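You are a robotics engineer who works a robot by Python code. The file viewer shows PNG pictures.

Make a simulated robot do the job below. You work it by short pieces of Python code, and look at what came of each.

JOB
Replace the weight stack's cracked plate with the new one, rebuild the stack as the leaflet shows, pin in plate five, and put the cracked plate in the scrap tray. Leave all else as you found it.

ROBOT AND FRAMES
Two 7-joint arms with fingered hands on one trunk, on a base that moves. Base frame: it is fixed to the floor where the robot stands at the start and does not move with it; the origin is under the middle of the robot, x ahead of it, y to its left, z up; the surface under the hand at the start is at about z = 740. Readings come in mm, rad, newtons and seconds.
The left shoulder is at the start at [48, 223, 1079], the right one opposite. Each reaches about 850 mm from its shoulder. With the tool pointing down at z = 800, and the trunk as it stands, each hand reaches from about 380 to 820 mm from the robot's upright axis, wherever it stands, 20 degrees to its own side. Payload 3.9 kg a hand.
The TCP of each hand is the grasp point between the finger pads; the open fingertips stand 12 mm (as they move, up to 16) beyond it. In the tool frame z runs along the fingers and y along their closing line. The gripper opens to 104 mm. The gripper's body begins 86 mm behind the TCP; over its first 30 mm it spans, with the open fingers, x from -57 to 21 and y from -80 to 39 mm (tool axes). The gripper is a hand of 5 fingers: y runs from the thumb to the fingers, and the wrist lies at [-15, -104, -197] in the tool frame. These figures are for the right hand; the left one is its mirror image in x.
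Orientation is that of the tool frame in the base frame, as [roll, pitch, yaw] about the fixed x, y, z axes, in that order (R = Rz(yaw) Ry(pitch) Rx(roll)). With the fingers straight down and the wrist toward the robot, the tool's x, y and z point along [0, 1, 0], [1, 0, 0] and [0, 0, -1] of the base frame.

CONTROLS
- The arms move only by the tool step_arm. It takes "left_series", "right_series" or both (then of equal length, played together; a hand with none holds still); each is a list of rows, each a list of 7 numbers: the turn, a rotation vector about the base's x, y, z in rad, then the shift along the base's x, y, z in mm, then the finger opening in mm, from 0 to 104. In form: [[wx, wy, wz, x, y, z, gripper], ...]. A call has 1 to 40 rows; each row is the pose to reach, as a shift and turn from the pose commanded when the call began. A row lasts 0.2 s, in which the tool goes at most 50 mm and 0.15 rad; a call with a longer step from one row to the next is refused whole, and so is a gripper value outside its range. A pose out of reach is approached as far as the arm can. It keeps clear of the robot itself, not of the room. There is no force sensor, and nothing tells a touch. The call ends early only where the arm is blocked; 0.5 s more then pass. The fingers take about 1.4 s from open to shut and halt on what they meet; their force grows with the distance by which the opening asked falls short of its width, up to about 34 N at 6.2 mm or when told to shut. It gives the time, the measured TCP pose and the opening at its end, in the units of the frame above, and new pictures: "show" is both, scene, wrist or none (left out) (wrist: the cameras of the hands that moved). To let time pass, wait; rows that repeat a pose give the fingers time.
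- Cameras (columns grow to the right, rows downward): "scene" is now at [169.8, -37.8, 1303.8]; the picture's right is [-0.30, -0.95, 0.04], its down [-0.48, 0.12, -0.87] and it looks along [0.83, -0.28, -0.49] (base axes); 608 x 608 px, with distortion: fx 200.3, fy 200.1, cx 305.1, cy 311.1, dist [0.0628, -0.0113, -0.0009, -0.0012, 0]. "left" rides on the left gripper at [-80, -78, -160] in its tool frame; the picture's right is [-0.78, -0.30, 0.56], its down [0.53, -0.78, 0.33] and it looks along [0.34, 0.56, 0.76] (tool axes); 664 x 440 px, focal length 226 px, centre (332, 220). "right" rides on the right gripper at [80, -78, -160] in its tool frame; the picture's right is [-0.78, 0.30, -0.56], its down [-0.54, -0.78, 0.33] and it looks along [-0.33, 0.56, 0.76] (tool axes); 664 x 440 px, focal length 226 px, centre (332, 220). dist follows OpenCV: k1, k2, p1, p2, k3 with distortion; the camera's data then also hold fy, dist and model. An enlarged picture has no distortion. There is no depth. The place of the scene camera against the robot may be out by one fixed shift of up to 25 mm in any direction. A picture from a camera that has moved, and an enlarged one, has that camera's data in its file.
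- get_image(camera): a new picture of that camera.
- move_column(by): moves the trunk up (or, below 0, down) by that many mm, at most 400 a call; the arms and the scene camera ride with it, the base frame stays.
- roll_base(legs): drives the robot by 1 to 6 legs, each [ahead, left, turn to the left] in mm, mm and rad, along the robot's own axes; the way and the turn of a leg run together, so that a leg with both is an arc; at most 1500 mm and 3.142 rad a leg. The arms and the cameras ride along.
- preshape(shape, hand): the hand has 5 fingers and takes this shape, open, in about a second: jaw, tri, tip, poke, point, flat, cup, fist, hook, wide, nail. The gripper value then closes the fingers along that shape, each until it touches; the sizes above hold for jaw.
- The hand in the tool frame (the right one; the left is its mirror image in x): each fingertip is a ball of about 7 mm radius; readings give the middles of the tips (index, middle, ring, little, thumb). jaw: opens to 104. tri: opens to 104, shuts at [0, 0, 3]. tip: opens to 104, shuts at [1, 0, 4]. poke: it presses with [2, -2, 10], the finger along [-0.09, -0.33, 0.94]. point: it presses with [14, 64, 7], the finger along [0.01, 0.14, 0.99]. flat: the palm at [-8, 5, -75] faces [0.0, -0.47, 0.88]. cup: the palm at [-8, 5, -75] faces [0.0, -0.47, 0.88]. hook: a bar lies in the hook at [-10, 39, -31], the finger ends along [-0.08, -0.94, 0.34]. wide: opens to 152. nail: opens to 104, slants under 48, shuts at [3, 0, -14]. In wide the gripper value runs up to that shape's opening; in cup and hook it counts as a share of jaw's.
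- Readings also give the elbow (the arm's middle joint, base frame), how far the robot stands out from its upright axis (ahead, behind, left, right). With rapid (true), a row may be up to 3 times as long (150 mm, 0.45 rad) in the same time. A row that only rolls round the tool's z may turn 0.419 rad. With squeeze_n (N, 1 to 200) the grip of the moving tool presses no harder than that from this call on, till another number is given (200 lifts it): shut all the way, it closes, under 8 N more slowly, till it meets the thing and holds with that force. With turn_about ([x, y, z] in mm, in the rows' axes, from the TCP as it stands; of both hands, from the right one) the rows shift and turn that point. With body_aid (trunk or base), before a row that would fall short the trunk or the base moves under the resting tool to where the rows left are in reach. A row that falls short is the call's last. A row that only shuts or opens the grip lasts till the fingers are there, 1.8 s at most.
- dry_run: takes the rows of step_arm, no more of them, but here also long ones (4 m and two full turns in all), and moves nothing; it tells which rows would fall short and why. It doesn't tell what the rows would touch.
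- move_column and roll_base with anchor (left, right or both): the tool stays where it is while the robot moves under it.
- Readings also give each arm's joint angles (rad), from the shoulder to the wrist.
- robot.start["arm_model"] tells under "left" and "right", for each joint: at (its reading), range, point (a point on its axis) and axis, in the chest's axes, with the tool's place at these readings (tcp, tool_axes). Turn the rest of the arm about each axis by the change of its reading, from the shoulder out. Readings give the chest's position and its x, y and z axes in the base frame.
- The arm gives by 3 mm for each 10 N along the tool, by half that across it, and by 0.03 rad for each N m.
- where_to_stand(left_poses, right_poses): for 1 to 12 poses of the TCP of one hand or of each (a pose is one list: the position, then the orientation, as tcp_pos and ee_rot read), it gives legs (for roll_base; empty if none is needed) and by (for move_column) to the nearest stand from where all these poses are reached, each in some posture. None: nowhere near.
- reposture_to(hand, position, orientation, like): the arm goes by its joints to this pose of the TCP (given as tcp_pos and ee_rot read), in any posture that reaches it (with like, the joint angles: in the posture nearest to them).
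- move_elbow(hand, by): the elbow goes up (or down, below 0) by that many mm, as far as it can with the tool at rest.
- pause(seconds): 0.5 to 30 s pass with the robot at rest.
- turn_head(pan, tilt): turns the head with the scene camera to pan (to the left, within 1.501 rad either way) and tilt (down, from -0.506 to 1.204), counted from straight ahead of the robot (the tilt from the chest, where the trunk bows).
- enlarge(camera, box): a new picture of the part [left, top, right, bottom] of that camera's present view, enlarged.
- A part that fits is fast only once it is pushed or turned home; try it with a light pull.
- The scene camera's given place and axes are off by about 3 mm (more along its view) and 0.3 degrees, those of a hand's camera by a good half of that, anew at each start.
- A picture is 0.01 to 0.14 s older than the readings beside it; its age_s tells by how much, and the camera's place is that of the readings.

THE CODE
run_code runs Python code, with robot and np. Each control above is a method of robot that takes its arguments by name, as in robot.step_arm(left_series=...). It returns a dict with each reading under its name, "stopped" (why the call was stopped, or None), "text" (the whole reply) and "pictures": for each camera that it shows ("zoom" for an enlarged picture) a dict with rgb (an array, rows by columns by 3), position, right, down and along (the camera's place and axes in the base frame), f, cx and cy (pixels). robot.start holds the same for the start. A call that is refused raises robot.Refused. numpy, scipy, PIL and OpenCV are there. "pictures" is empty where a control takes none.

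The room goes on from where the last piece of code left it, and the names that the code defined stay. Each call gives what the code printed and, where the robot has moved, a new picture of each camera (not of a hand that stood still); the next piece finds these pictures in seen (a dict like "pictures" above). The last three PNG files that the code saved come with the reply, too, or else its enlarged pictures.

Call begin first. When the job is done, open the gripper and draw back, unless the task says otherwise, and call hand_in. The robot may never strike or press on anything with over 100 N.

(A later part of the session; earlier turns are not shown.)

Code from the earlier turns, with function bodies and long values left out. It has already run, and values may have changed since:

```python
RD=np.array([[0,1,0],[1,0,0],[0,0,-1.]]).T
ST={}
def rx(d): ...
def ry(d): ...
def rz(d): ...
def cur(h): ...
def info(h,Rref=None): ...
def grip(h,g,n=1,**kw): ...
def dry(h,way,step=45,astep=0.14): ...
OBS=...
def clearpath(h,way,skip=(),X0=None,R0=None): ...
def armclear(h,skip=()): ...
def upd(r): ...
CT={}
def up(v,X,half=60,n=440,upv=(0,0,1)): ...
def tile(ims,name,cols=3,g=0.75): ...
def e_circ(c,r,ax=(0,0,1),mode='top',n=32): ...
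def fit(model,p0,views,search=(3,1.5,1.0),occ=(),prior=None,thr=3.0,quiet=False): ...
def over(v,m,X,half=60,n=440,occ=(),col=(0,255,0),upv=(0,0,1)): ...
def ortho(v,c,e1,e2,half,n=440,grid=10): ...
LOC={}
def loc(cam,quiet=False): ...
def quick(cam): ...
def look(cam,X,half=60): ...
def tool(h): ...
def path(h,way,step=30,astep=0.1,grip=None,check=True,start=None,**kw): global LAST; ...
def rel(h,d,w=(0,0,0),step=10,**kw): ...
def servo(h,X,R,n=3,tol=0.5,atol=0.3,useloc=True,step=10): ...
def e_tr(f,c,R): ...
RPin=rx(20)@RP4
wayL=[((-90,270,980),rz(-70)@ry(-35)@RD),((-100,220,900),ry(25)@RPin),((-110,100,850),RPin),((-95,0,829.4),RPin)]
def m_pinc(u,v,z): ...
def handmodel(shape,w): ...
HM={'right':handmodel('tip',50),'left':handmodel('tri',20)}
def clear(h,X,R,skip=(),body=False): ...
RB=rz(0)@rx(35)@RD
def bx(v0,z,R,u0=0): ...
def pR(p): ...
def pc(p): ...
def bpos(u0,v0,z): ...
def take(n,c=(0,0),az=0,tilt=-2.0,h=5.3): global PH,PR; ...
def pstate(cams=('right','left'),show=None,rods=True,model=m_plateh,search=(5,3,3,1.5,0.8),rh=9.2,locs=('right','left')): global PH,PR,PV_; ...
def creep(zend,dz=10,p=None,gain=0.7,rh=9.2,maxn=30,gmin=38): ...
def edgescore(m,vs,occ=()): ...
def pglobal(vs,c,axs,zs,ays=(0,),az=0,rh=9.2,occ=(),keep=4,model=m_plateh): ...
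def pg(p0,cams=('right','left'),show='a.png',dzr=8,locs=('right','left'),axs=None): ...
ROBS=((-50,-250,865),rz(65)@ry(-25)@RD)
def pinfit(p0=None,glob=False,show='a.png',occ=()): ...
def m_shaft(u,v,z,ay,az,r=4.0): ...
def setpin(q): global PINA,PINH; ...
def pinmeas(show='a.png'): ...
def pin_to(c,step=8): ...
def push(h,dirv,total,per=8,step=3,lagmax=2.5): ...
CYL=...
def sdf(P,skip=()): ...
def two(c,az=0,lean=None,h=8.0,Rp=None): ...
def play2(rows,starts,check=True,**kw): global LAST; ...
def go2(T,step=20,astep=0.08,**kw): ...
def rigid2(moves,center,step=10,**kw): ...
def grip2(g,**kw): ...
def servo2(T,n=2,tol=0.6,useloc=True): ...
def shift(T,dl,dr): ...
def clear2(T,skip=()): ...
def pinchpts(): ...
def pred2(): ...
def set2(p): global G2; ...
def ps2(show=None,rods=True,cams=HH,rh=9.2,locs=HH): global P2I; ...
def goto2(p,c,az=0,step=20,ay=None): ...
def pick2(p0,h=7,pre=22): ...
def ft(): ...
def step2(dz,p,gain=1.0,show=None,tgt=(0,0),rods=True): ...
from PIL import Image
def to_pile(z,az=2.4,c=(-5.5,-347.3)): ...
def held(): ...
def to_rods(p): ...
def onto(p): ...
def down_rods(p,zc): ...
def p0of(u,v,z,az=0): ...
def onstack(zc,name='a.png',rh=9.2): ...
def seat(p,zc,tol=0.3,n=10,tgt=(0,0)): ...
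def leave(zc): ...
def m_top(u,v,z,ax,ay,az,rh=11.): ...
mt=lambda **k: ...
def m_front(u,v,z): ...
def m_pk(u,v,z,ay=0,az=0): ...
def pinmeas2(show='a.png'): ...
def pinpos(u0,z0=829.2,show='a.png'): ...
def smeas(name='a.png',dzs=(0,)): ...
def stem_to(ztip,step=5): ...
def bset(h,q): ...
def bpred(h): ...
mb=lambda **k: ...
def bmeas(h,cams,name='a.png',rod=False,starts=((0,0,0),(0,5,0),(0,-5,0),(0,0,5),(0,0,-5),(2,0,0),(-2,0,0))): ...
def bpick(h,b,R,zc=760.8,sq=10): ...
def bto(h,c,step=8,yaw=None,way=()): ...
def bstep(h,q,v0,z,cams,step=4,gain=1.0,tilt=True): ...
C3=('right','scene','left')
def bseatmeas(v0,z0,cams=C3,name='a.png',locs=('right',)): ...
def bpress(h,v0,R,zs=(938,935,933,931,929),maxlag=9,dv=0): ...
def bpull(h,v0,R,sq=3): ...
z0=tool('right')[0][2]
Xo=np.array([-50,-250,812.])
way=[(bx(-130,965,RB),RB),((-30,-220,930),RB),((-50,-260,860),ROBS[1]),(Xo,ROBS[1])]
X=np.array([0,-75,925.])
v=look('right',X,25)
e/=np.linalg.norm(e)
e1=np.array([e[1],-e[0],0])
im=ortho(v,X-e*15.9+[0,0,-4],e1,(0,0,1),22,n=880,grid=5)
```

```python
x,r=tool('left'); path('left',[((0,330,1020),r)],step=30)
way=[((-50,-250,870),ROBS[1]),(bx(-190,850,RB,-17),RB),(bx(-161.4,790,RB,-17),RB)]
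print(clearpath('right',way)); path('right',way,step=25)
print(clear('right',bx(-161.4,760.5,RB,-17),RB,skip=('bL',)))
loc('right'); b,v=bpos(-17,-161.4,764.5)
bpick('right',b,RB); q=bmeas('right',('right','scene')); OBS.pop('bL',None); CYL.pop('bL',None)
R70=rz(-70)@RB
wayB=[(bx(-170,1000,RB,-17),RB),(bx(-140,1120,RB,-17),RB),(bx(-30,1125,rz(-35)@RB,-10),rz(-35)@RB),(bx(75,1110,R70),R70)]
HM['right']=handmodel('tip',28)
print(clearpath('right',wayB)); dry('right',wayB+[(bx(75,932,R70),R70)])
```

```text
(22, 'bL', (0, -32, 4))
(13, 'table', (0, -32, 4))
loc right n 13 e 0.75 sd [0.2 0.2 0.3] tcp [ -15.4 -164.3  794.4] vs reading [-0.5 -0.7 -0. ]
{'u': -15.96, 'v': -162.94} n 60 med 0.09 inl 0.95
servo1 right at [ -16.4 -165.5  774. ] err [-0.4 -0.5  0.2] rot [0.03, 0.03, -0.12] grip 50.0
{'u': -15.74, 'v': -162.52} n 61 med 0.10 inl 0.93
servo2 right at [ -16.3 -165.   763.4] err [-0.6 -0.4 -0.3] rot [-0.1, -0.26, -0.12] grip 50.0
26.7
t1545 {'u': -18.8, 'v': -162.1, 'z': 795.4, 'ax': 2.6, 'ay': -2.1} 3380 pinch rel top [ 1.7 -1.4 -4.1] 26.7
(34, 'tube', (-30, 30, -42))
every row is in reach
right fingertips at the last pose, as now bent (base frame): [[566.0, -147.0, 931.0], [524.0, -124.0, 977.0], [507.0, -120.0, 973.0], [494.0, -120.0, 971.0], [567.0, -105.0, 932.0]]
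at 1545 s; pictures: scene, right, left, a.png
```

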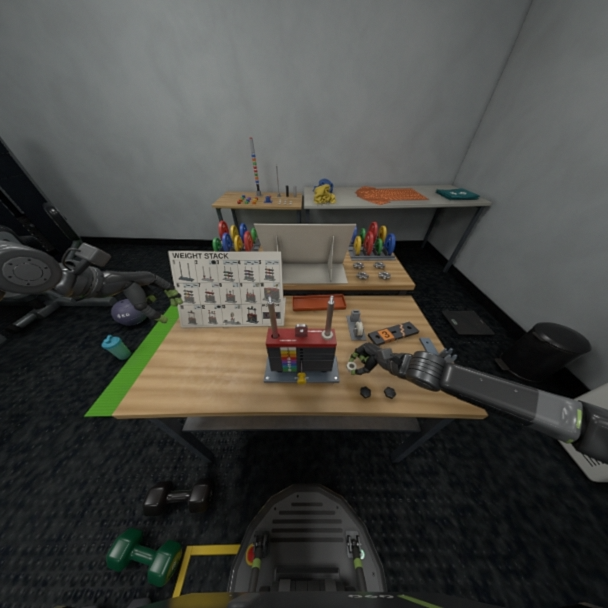

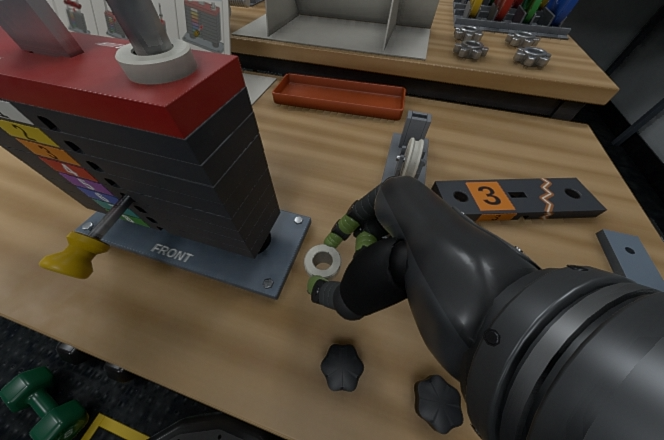

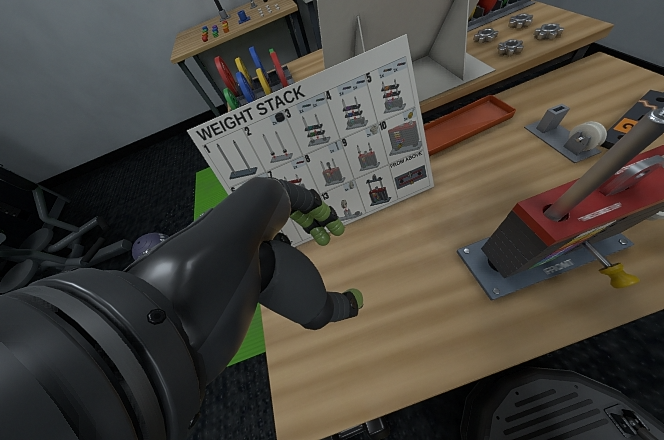

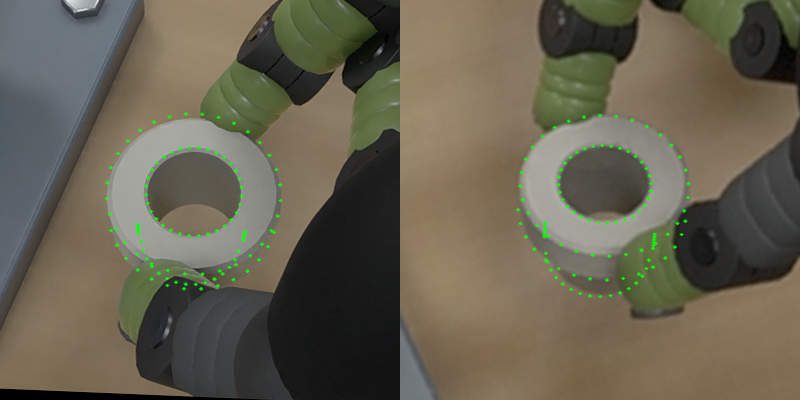

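```python
x,r=tool('left'); path('left',[((30,300,1090),r)],step=30)
ok=path('right',wayB,step=25); info('right'); print(armclear('right')); loc('left')
q=bmeas('right',C3)
```

```text
right pos [  -0.8   73.7 1113.2] rot [ 30.3 -21.  -67.7] grip 25.8 elbow [-163. -175. 1287.] q [1.98, -0.15, -1.65, 1.48, 1.22, -1.94, 2.92] t 1552.3
(195, 'rodL')
loc left n 131 e 0.25 sd [0.1 0.1 0.1] tcp [  29.7  299.8 1089.2] vs reading [-1.5  0.4 -1.1]
t1552 {'u': 0.9, 'v': 75.8, 'z': 1112.3, 'ax': -2.3, 'ay': 0.8} 3358 pinch rel top [-0.4 -2.6 -3. ] 25.8
at 1552 s; pictures: scene, right, left, a.png
```

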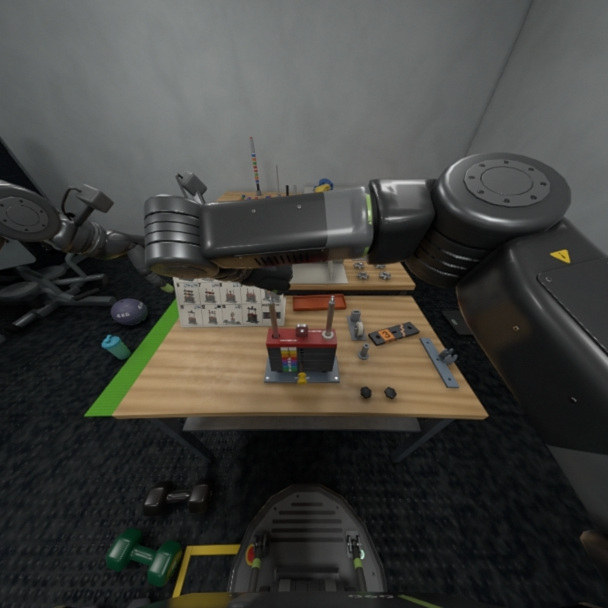

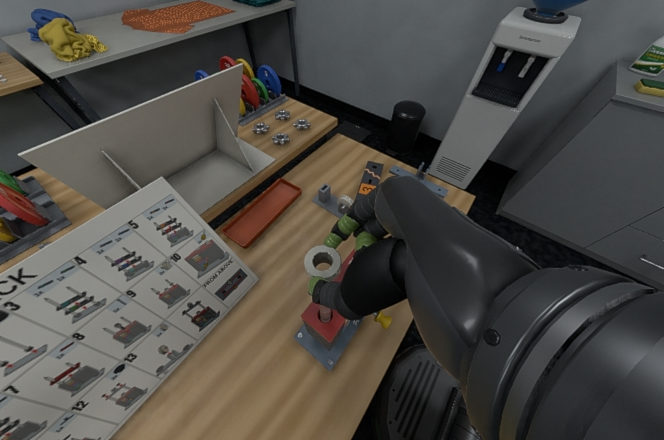

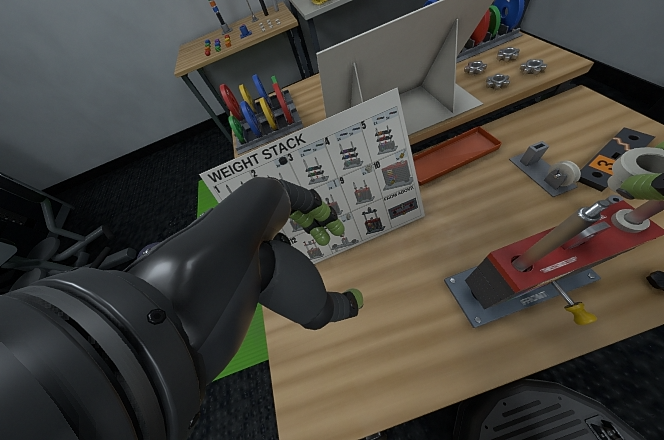

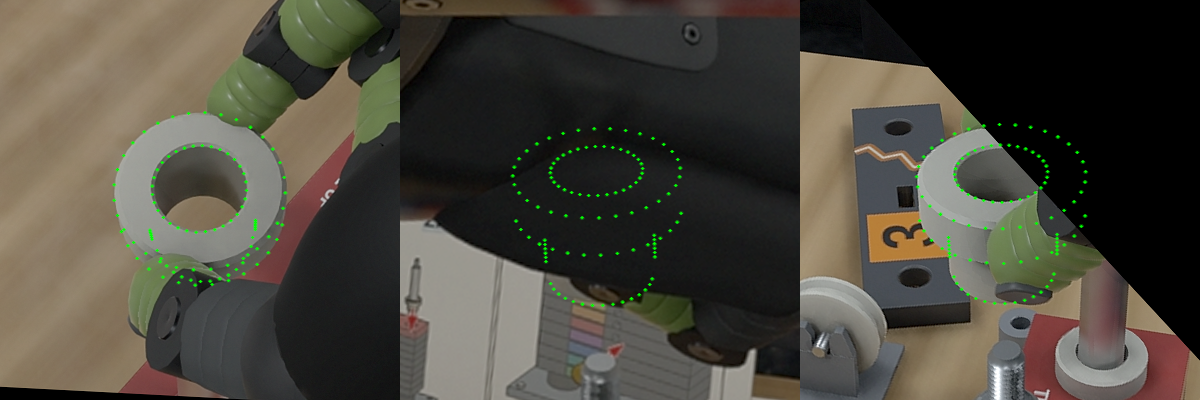

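```python
RO=rz(-30)@rx(-45)@RD
way=[((70,240,1040),RO)]; print(clearpath('left',way)); path('left',way,step=25); loc('left')
C2=('right','left')
q=bmeas('right',C2)
q,lag=bstep('right',q,75,1097,C2)
q,lag=bstep('right',q,75,1079,C2); info('right')
```

```text
(70, 'leaflet', (-47, 20, -69))
loc left n 34 e 0.55 sd [0.2 0.1 0.2] tcp [  69.6  241.2 1040.4] vs reading [-0.5 -0.4  0.5]
t1555 {'u': 1.1, 'v': 76.2, 'z': 1112.4, 'ax': -1.2, 'ay': 1.0} 3091 pinch rel top [-0.8 -2.4 -2.9] 26.0
t1557 {'u': 0.5, 'v': 75.0, 'z': 1097.0, 'ax': -0.0, 'ay': 0.2} 3108 pinch rel top [-1.3 -2.1 -2. ] 25.9
t1558 {'u': 0.0, 'v': 74.3, 'z': 1079.5, 'ax': 0.0, 'ay': 0.0} 3387 pinch rel top [-1.2 -2.1 -2. ] 25.9
right pos [  -2.5   73.4 1080.7] rot [ 31.6 -21.5 -67.6] grip 25.9 elbow [-158. -182. 1271.] q [1.92, -0.14, -1.68, 1.53, 1.17, -1.93, 3.0] t 1558.5
at 1559 s; pictures: scene, right, left, a.png
```

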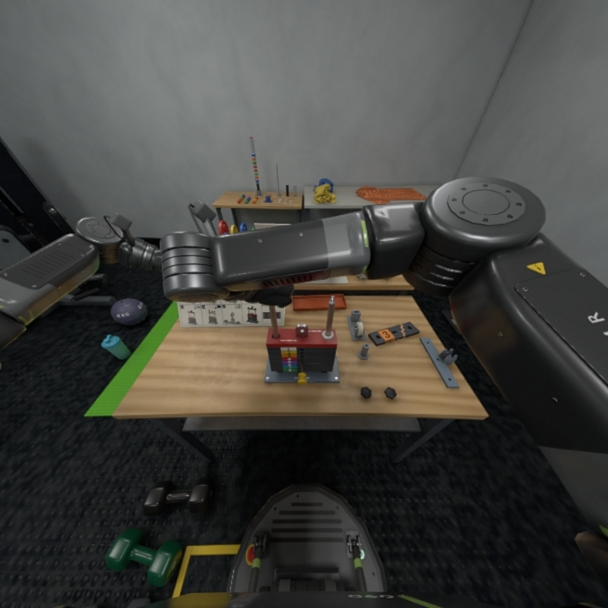

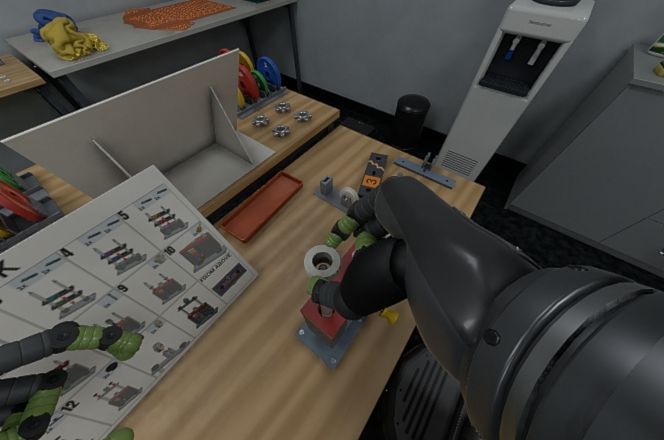

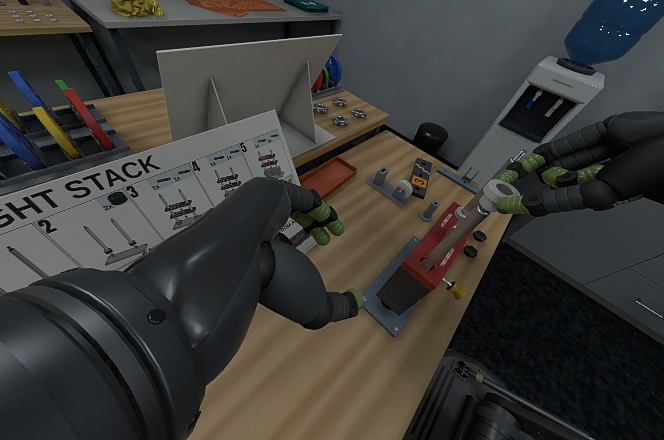

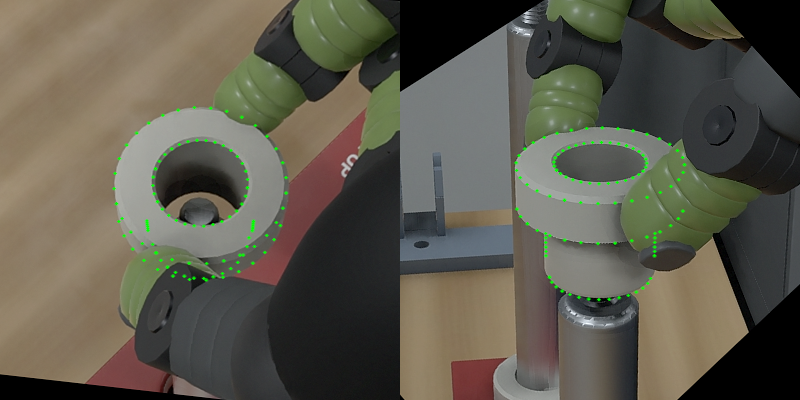

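```python
r=upd(robot.move_elbow(hand='right',by=-70)); print(r['stopped']); info('right'); print(armclear('right'))
q=bmeas('right',C2)
for i in range(3):
    if max(abs(q['u']),abs(q['v']-75))<0.7: break
    q,lag=bstep('right',q,75,1077,C2)
if max(abs(q['u']),abs(q['v']-75))<1.2:
    q,lag=bstep('right',q,75,1064,C2,step=2.5); print(lag); info('right')
```

```text
None
right pos [  -2.3   72.4 1079.6] rot [ 31.6 -21.3 -67.8] grip 25.9 elbow [-152. -179. 1243.] q [1.83, -0.14, -1.59, 1.53, 1.06, -2.01, 2.95] t 1559.5
(168, 'rodL')
t1560 {'u': -0.1, 'v': 74.3, 'z': 1078.7, 'ax': -0.1, 'ay': -0.0} 3409 pinch rel top [-1.3 -2.  -1.7] 25.9
t1560 {'u': 0.3, 'v': 75.8, 'z': 1077.4, 'ax': -0.0, 'ay': -0.1} 3488 pinch rel top [-1.4 -2.  -1.7] 25.9
t1560 {'u': -0.2, 'v': 74.7, 'z': 1077.1, 'ax': 0.0, 'ay': -0.1} 3449 pinch rel top [-1.3 -2.  -1.8] 25.9
t1562 {'u': 0.1, 'v': 74.4, 'z': 1063.5, 'ax': 0.2, 'ay': -0.1} 3627 pinch rel top [-1.2 -2.  -1.9] 25.9
-0.5000490266577344
right pos [  -1.9   72.8 1064.8] rot [ 31.6 -21.4 -67.7] grip 25.9 elbow [-152. -178. 1234.] q [1.8, -0.14, -1.61, 1.54, 1.04, -2.0, 2.97] t 1562.1
at 1562 s; pictures: scene, right, a.png
```

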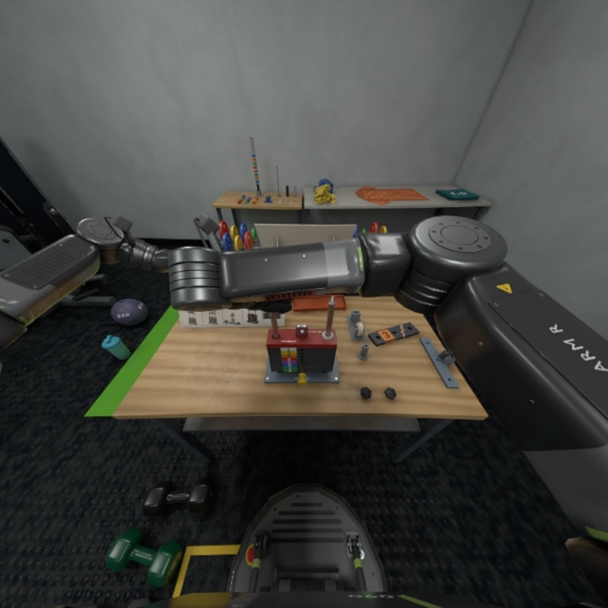

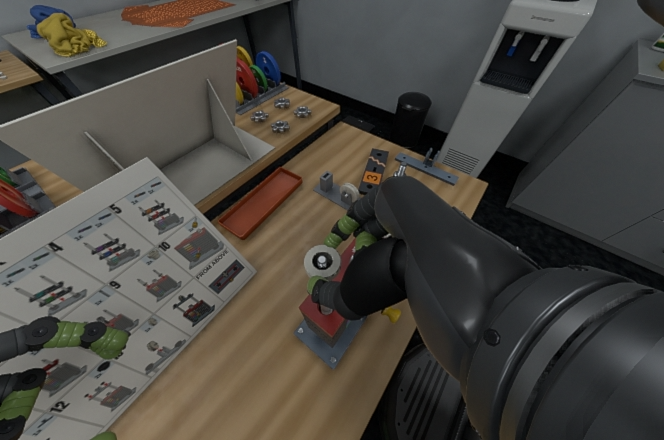

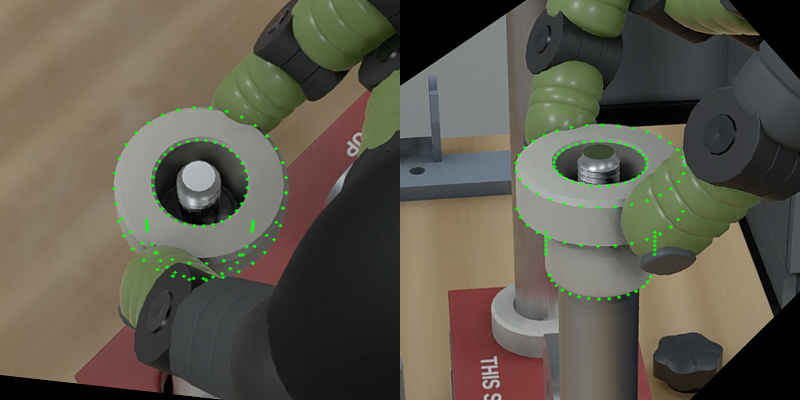

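```python
x,r=cur('right'); c=x+(pc(q)-tool('right')[0]); Q=rz(7)
path('right',[(c+Q@(x-c),Q@r)],start=(x,r),astep=0.04); q=bmeas('right',C2)
for z in (1040,1010,980,960):
    q,lag=bstep('right',q,75,z,C2,step=6,gain=0.8,tilt=False); info('right')
    if lag>2.5 or ST['right_grip_width']<20: print('lag',lag); break
print(clear('right',*tool('right'),skip=('stack','rodL')),armclear('right'))
x,r=tool('right'); print(clear('right',x+[0,0,-26],r,skip=('stack','rodL')))
X=np.array([0,25,955.]); v=look('right',X,55); v2=look('left',X,55); tile([up(v,X,55,500),up(v2,X,55,500)],'b.png',2)
```

```text
t1563 {'u': -0.1, 'v': 74.5, 'z': 1064.1, 'ax': 0.7, 'ay': 0.3} 3577 pinch rel top [-1.  -2.  -1.9] 25.9
t1565 {'u': -0.3, 'v': 74.7, 'z': 1039.9, 'ax': 0.4, 'ay': -1.3} 2795 pinch rel top [-1.2 -2.1 -2.4] 27.0
right pos [  -2.1   72.3 1040.8] rot [ 32.5 -19.  -61.2] grip 27.0 elbow [-143. -200. 1223.] q [1.76, -0.08, -1.64, 1.64, 0.97, -1.92, 2.93] t 1564.7
t1566 {'u': 0.5, 'v': 74.8, 'z': 1010.1, 'ax': -0.6, 'ay': 1.0} 2578 pinch rel top [-1.3 -2.  -2.1] 27.0
right pos [  -2.2   72.9 1011.8] rot [ 32.5 -19.  -61.2] grip 27.0 elbow [-143. -197. 1195.] q [1.69, -0.09, -1.66, 1.64, 0.91, -1.92, 2.94] t 1566.2
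t1568 {'u': -0.0, 'v': 74.8, 'z': 980.3, 'ax': 0.3, 'ay': -0.6} 2798 pinch rel top [-1.2 -2.  -2. ] 27.0
right pos [ -3.8  72.8 980.5] rot [ 32.5 -19.  -61.2] grip 27.0 elbow [-139. -198. 1165.] q [1.59, -0.09, -1.67, 1.63, 0.81, -1.93, 2.94] t 1567.8
t1569 {'u': 0.6, 'v': 75.1, 'z': 960.0, 'ax': -0.8, 'ay': 1.2} 2769 pinch rel top [-1.2 -2.  -1.6] 27.0
right pos [ -2.2  74.2 961.4] rot [ 32.5 -19.  -61.2] grip 27.0 elbow [-142. -196. 1140.] q [1.51, -0.09, -1.66, 1.61, 0.73, -1.93, 2.92] t 1569.0
(14, 'eye', (-11, 32, -35)) (100, 'rodR')
(4, 'eye', (5, 37, -46))
at 1569 s; pictures: scene, right, a.png, b.png
```

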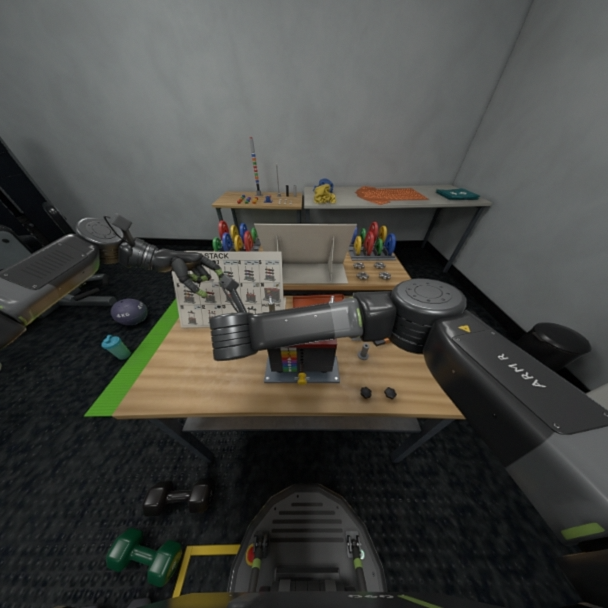

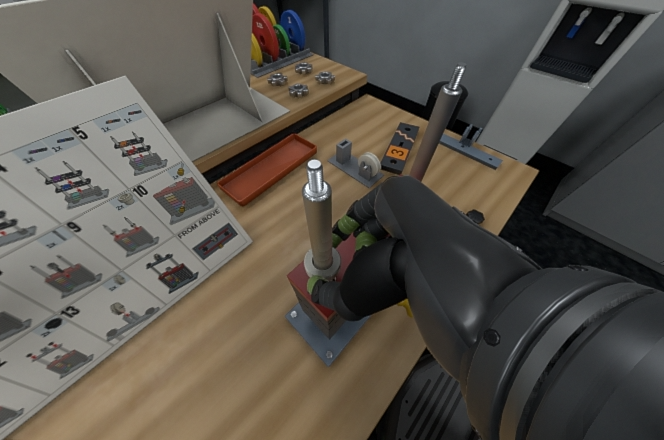

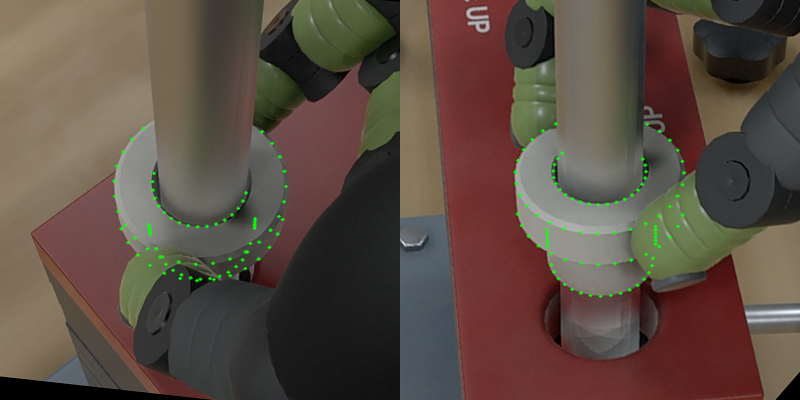

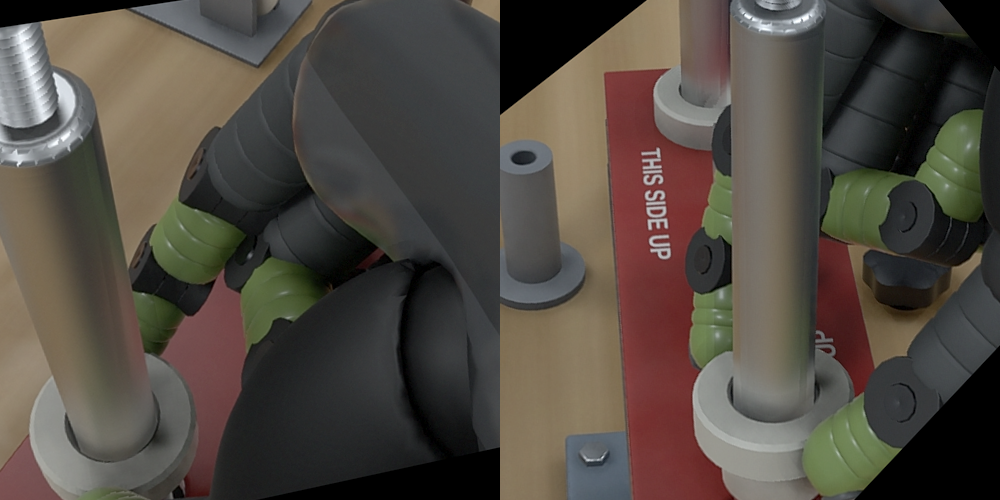

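```python
q,lag=bstep('right',q,75,948,C2,step=4,tilt=False); print(lag)
if lag<2: q,lag=bstep('right',q,75,940.5,C2,step=2.5,tilt=False); print(lag)
grip('right',38); rel('right',(0,0,10),step=5)
qb=bseatmeas(75,931,cams=C2)
R62=tool('right')[1]; HM['right']=handmodel('tip',16); print(clear('right',bx(75,938,R62),R62,skip=('stack','rodL')))
```

```text
t1570 {'u': -0.3, 'v': 74.9, 'z': 948.0, 'ax': 0.5, 'ay': -0.9} 2801 pinch rel top [-1.2 -2.  -2. ] 27.0
-0.0191827520516199
t1571 {'u': 0.2, 'v': 74.6, 'z': 940.4, 'ax': 0.8, 'ay': 0.8} 2491 pinch rel top [-1.2 -2.1 -1.8] 27.0
-0.07290324977896034
bushing {'u': 0.3, 'v': 75.14, 'z': 929.11} 2320
(7, 'eye', (3, 36, -33))
at 1574 s; pictures: scene, right, a.png
```

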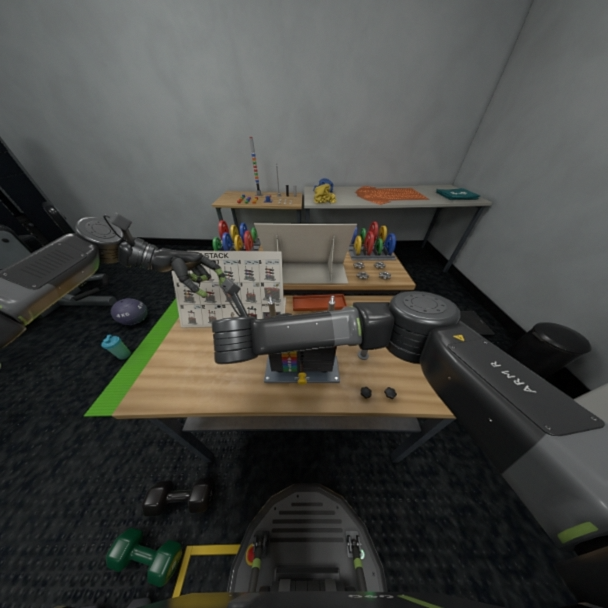

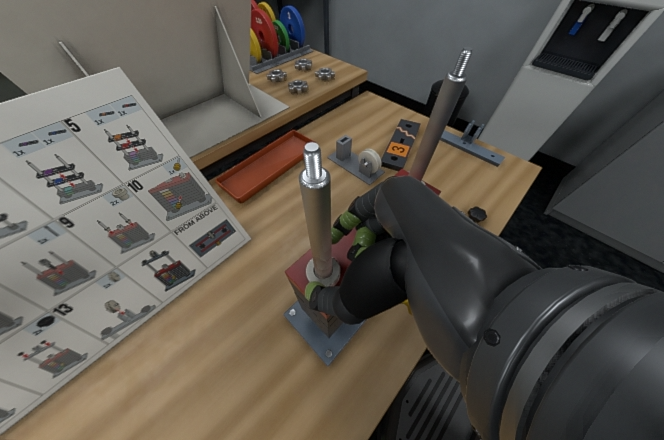

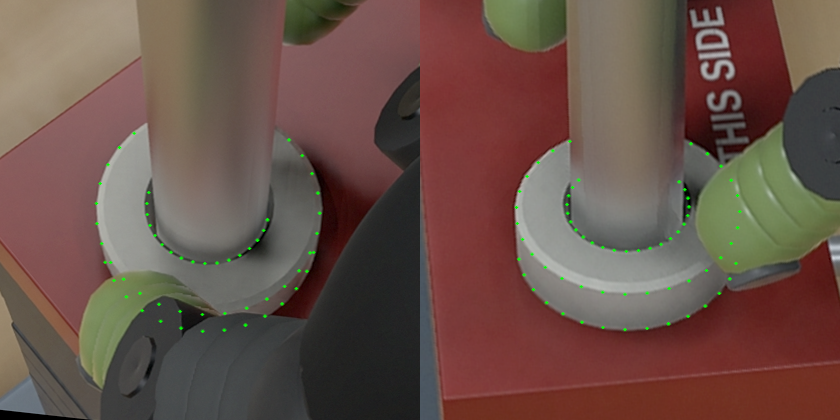

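```python
R=R62; h='right'
servo(h,bx(75,948,R),R,n=1,tol=0.9); print(grip(h,12,squeeze_n=5))
last=(tool(h)[0]+3.6*R[:,2])[2]
for z in (938,935,932.5,930):
    rel(h,(0,0,z-last),step=1.5); last=z; loc(h,True); zc=(tool(h)[0]+3.6*R[:,2]); print('  aim',z,'at',zc,ST[h+'_grip_width'])
    if zc[2]-z>8: break
rel(h,(0,0,946-last),step=3); grip(h,38); rel(h,(0,0,25),step=6)
qb=bseatmeas(75,930,cams=C2)
HM['right']=handmodel('tip',38); x,r=tool(h)
way=[(bx(75,1000,R),R),(bx(75,1110,R),R),(bx(-30,1125,rz(-35)@RB,-30),rz(-35)@RB),(bx(-160,1110,RB,-30),RB)]
print(clearpath(h,way)); path(h,way,step=25); info(h)
```

```text
servo1 right at [ -1.6  74.1 951.4] err [0.2 0.1 0.5] rot [-0.06, 0.01, -0.06] grip 36.9
15.7
  aim 938 at [  1.   74.9 940.9] 14.4
  aim 935 at [  0.8  74.6 939.3] 13.6
  aim 932.5 at [  1.   74.7 939.6] 13.6
  aim 930 at [  0.9  74.6 938.8] 13.4
bushing {'u': 0.27, 'v': 75.06, 'z': 928.82} 2162
(9, 'rodL', (0, 26, 4))
right pos [ -28.6 -159.5 1112.1] rot [35.1 -0.   0.2] grip 39.7 elbow [-305. -527. 1201.] q [1.76, 1.11, -1.43, 2.12, 1.43, -0.97, 1.31] t 1588.6
at 1589 s; pictures: scene, right, a.png
```

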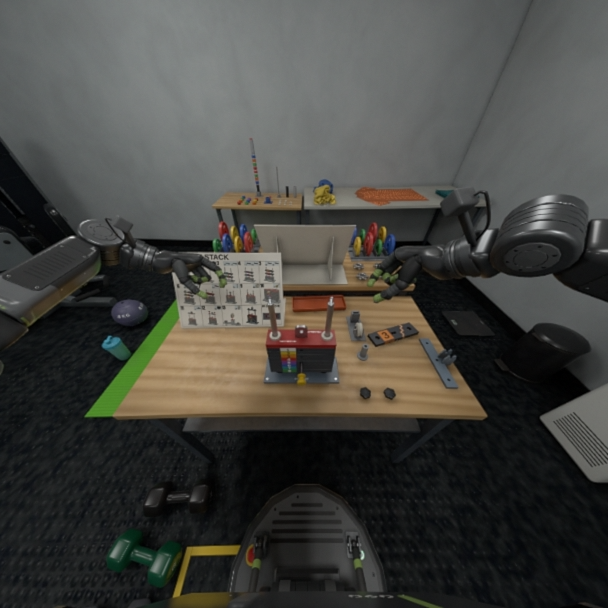

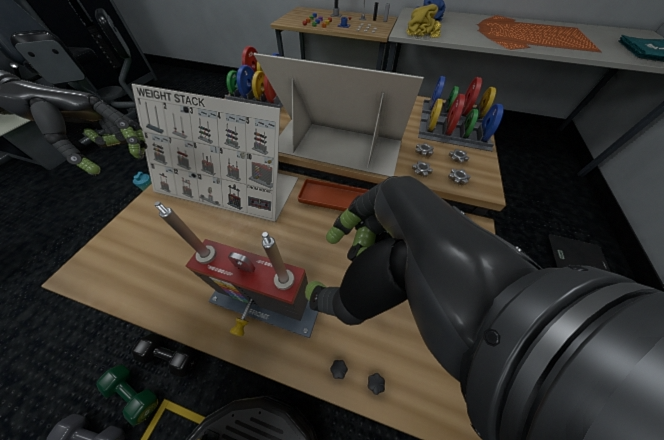

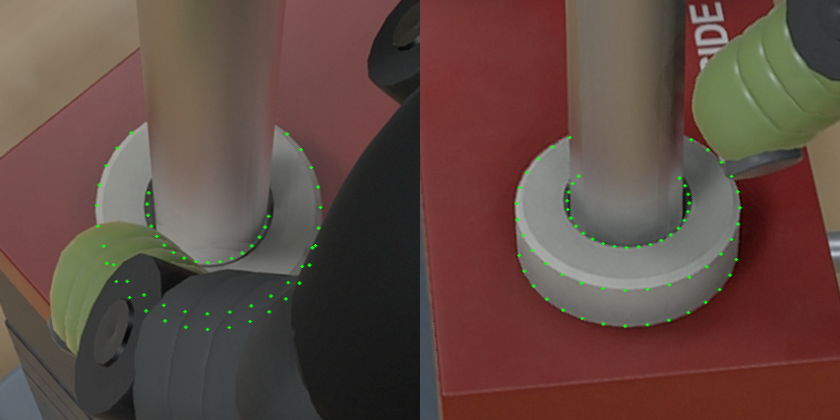

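```python
way=[((-30,-220,950),RB),((-50,-260,870),ROBS[1]),((-50,-250,812),ROBS[1])]
print(clearpath('right',way)); path('right',way,step=25); loc('right')
ims=[]
for v0 in (75,-75):
    X=np.array([0,v0,925.]); v=look('right',X,25); e=X-v['C']; e[2]=0; e/=np.linalg.norm(e); e1=np.array([e[1],-e[0],0])
    ims.append(ortho(v,X-e*15.9+[0,0,-4],e1,(0,0,1),22,n=500,grid=0))
tile(ims,'b.png',2)
path('right',[ROBS],step=25)
HM['left']=handmodel('tri',48); grip('left',48)
wl=[((-20,270,1020),rx(-22)@RD),wayL[0],wayL[1],((-125,130,865),RPin),((-135,40,840),RPin),((-122,-1,825),RPin)]
print(clearpath('left',wl)); ok=path('left',wl,step=30); info('left')
q=pinpos(-64.3,827)
```

```text
(30, 'kL', (0, -26, 4))
loc right n 15 e 0.47 sd [0.5 0.4 0.4] tcp [ -52.9 -253.1  813.4] vs reading [-0.6  0.5  0.3]
(22, 'pin', (0, -31, 4))
left pos [-120.5   -1.5  824.3] rot [ 83.8 -58.5 -84.1] grip 46.1 elbow [-349.  390.  929.] q [0.48, 0.67, -1.55, 2.1, -0.94, -0.87, -0.3] t 1606.5
{'u': -64.47, 'v': 2.18, 'z': 825.65, 'ay': -4.24, 'az': -6.06} n 48 med 0.35 inl 0.65
at 1607 s; pictures: scene, right, left, b.png, a.png
```

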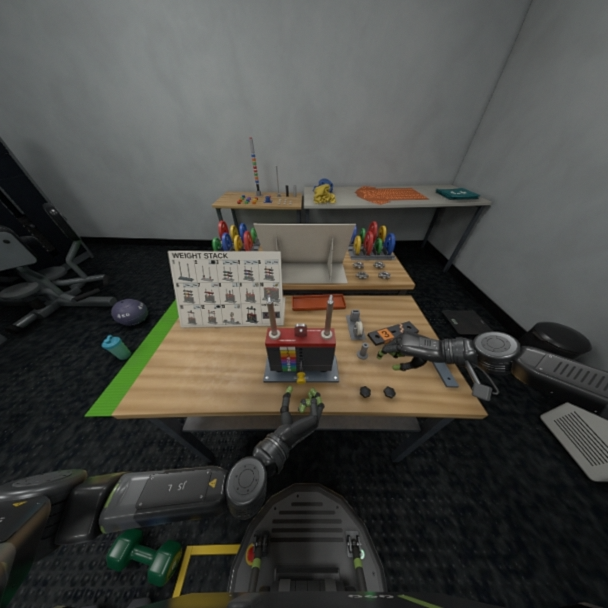

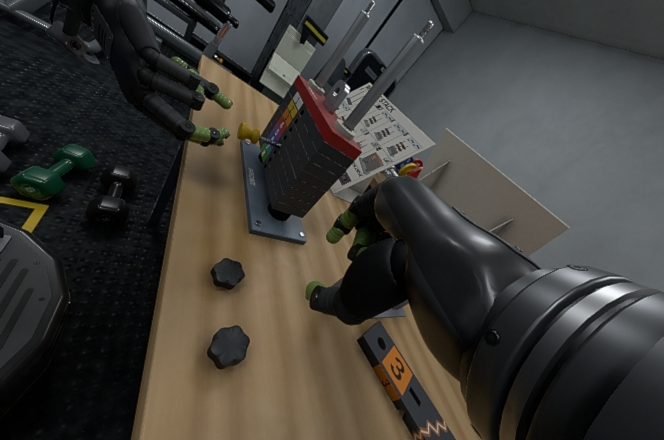

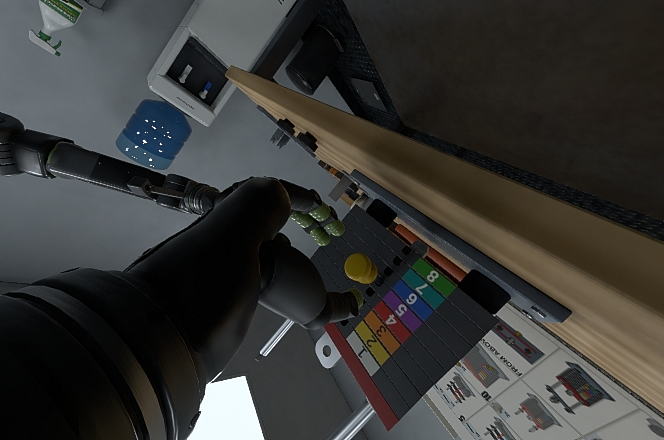

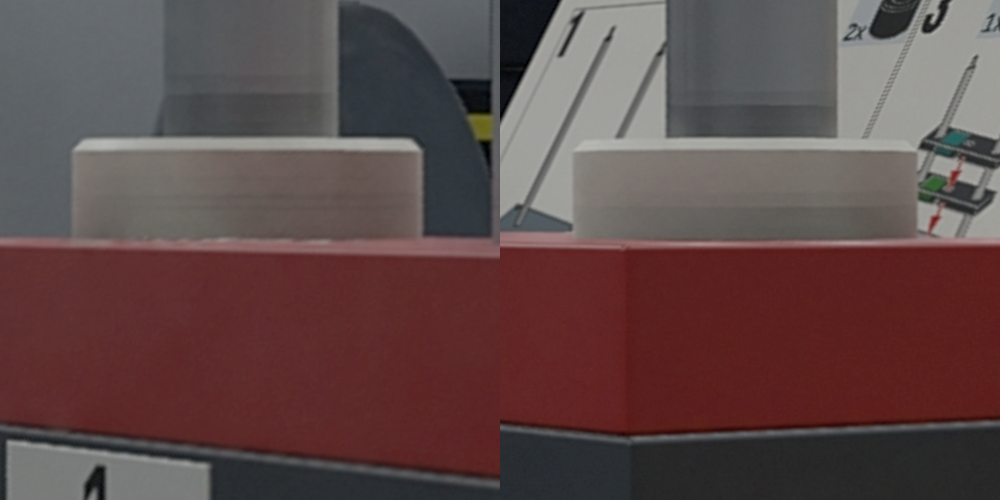

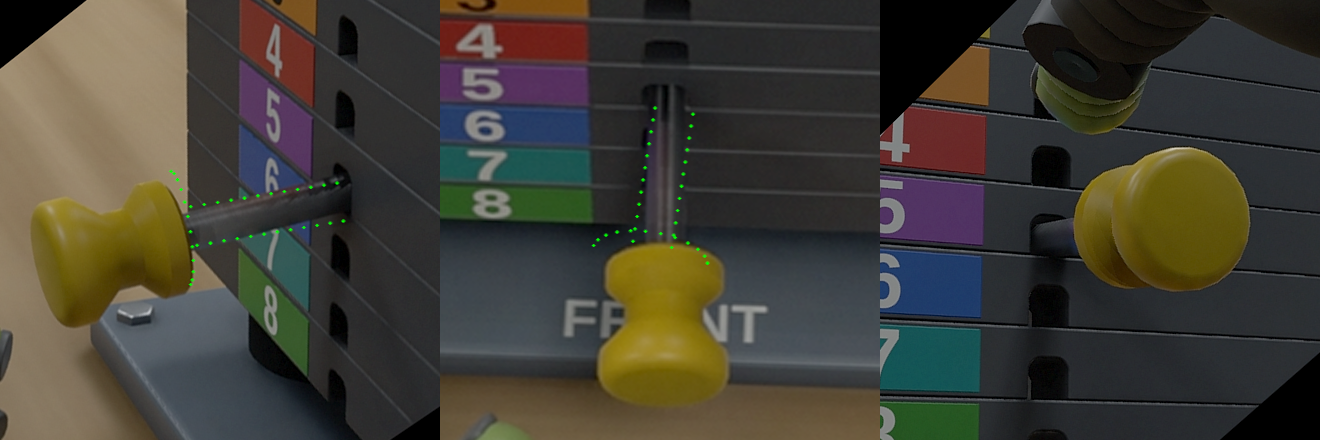

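```python
q=pinpos(-67.5,825.7)
a=(rz(q['az'])@ry(q['ay']))[:,0]; Xp=pc(q)-15.5*a; print(Xp)
# where the left camera itself sees the knob
LOC.pop('left',None); v=look('left',pc(q),35); q_=quick('left'); Rt=q_['R']@CT['left'][1].T; Xt=q_['C']-Rt@CT['left'][0]
def m_pk(u,v,z,ay=q['ay'],az=q['az']):
    R=rz(az)@ry(ay); c=(u,v,z)
    return [e_tr(f,c,R) for f in (e_circ((0,0,0),11.8,(-1,0,0),'near'),e_circ((-22,0,0),13.1,(-1,0,0)))]
best=[]
for dz in (-3,-1.5,0,1.5):
  for dv in(-1.5,0,1.5):
    f=fit(m_pk,dict(u=q['u'],v=q['v']+dv,z=q['z']+dz),[v],search=(2,1.2,0.8),prior=dict(u=.05),quiet=True); best.append((float(edgescore(m_pk(**f),[v],[])),f))
s,f=max(best,key=lambda b:b[0]); print(s,f,'tcp by cam',Xt,'reading',cur('left')[0])
tile([over(v,m_pk(**f),pc(q),35,440)],'b.png',1)
dcam=pc(f)-15.5*a-Xt; dwor=Xp-tool('left')[0]; print(dcam,dwor)
```

```text
{'u': -67.28, 'v': -0.92, 'z': 826.02, 'ay': -4.85, 'az': 1.38} n 62 med 0.14 inl 0.97
[-82.7  -1.3 824.7]
867.3011474609375 {'u': -67.28048464645744, 'v': -1.1542084099173922, 'z': 823.1741999340088} tcp by cam [-120.8   -1.6  824.4] reading [-120.5   -1.5  824.3]
[38.1  0.  -2.5] [37.9  0.2  0.4]
at 1607 s; pictures: a.png, b.png
```

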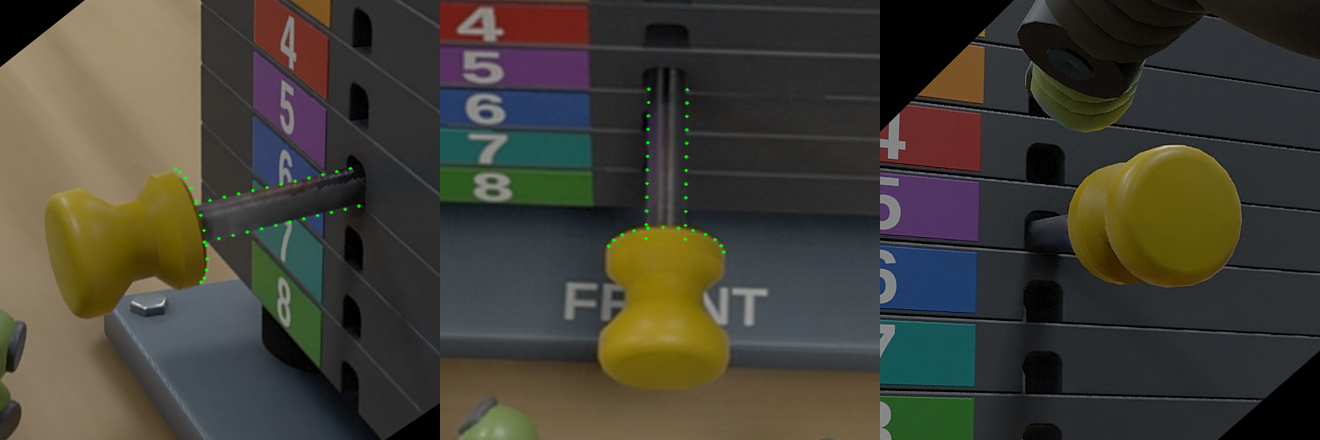

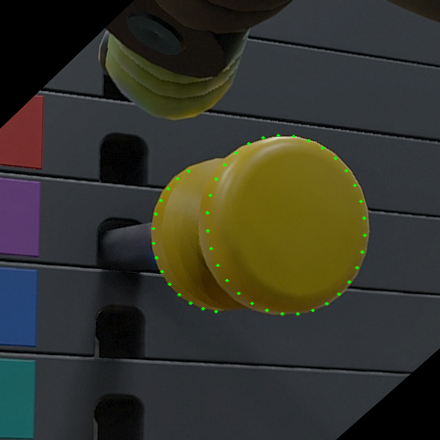

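```python
rel('left',(15,0,-1.9),step=8); rel('left',(22.5,0,0),step=6)
print(grip('left',0,squeeze_n=14), np.array(ST['left_fingertips'])[[0,1,4]], tool('left')[0])
q=pinpos(-67.3,826)
rel('left',(3,0-q['v'],829.7-q['z']+0.8),step=1.5); q=pinpos(q['u']+3,829.5)
rel('left',(0,-q['v']*0.8,(829.6-q['z'])*0.8),step=1.5)
ok=push('left',(1,0,0),18,per=6,step=2,lagmax=3); q=pinpos(q['u']+18,829.5)
```

```text
11.8 [[ -8.9  11.6   3.9]
 [  8.9  10.9   3.9]
 [  0.7 -15.4   3.1]] [-84.9  -3.3 821.7]
{'u': -68.28, 'v': -1.47, 'z': 825.75, 'ay': -4.54, 'az': 2.85} n 64 med 0.14 inl 0.91
{'u': -67.56, 'v': -1.17, 'z': 828.87, 'ay': -1.36, 'az': 2.48} n 62 med 0.18 inl 0.87
  6 lag 0.3 [-77.8  -0.8 826.3] 12.4
  12 lag 0.3 [-71.8  -1.8 826.1] 13.3
  18 lag -1.3 [-64.2  -1.9 827.2] 13.2
{'u': -48.88, 'v': -0.83, 'z': 830.05, 'ay': 0.32, 'az': 2.35} n 61 med 0.19 inl 0.77
at 1615 s; pictures: scene, left, a.png
```

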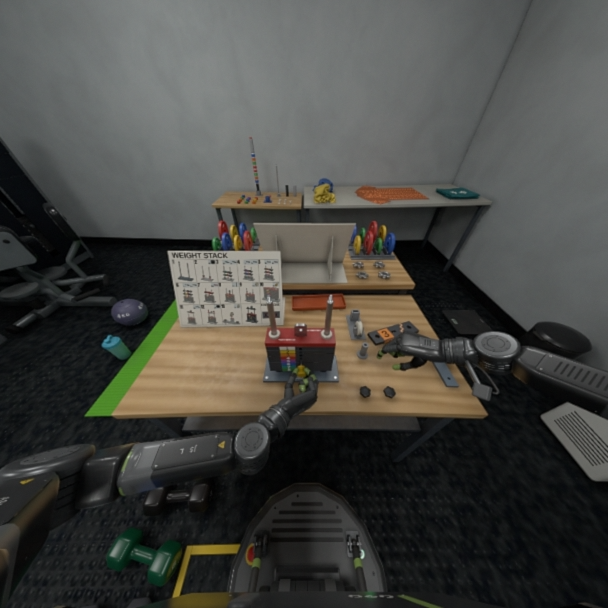

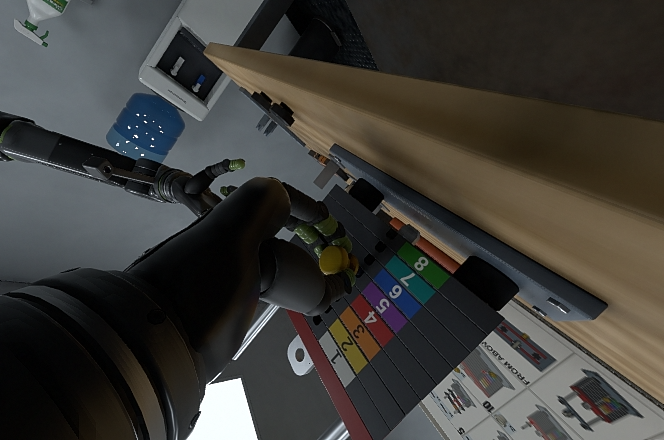

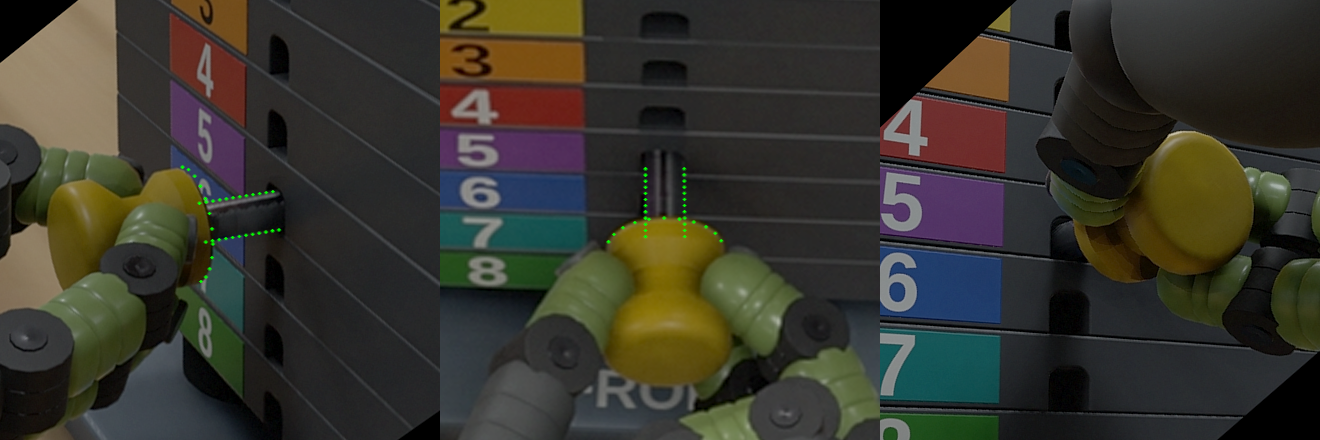

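```python
rel('left',(0,0.8,-0.3),step=1.5)
ok=push('left',(1,0,0),16,per=8,step=2,lagmax=3)
def pinend(u0,name='a.png'):
    loc('right',True); c=np.array([u0,0,829.4]); vs=[look(k,c+(-6,0,0),32) for k in('right','scene')]; occ=[((-28.5,29),(-100,100),(770,921))]
    q=fit(m_pinc,dict(u=u0,v=0,z=829.5),vs,search=(2.5,1.5,0.8),occ=occ)
    tile([over(v,m_pinc(**q),c+(-6,0,0),32,480,occ) for v in vs],name,2); return q
q=pinend(-33)
ok=push('left',(1,0,0),9,per=3,step=1.5,lagmax=4); q=pinend(-29.5)
```

```text
8 lag 2.1 [-58.7  -1.6 827.2] 13.2
  16 lag 1.0 [-49.5  -1.  827.6] 13.2
{'u': -33.6, 'v': -0.26, 'z': 829.39} n 90 med 0.28 inl 0.79
  3 lag -0.6 [-45.9  -0.4 827.1] 13.2
  6 lag 1.1 [-44.6  -0.9 827. ] 13.3
  9 lag 4.6 [-45.1  -0.7 828. ] 12.5
{'u': -29.54, 'v': -0.42, 'z': 830.01} n 86 med 0.26 inl 0.78
at 1620 s; pictures: scene, left, a.png
```

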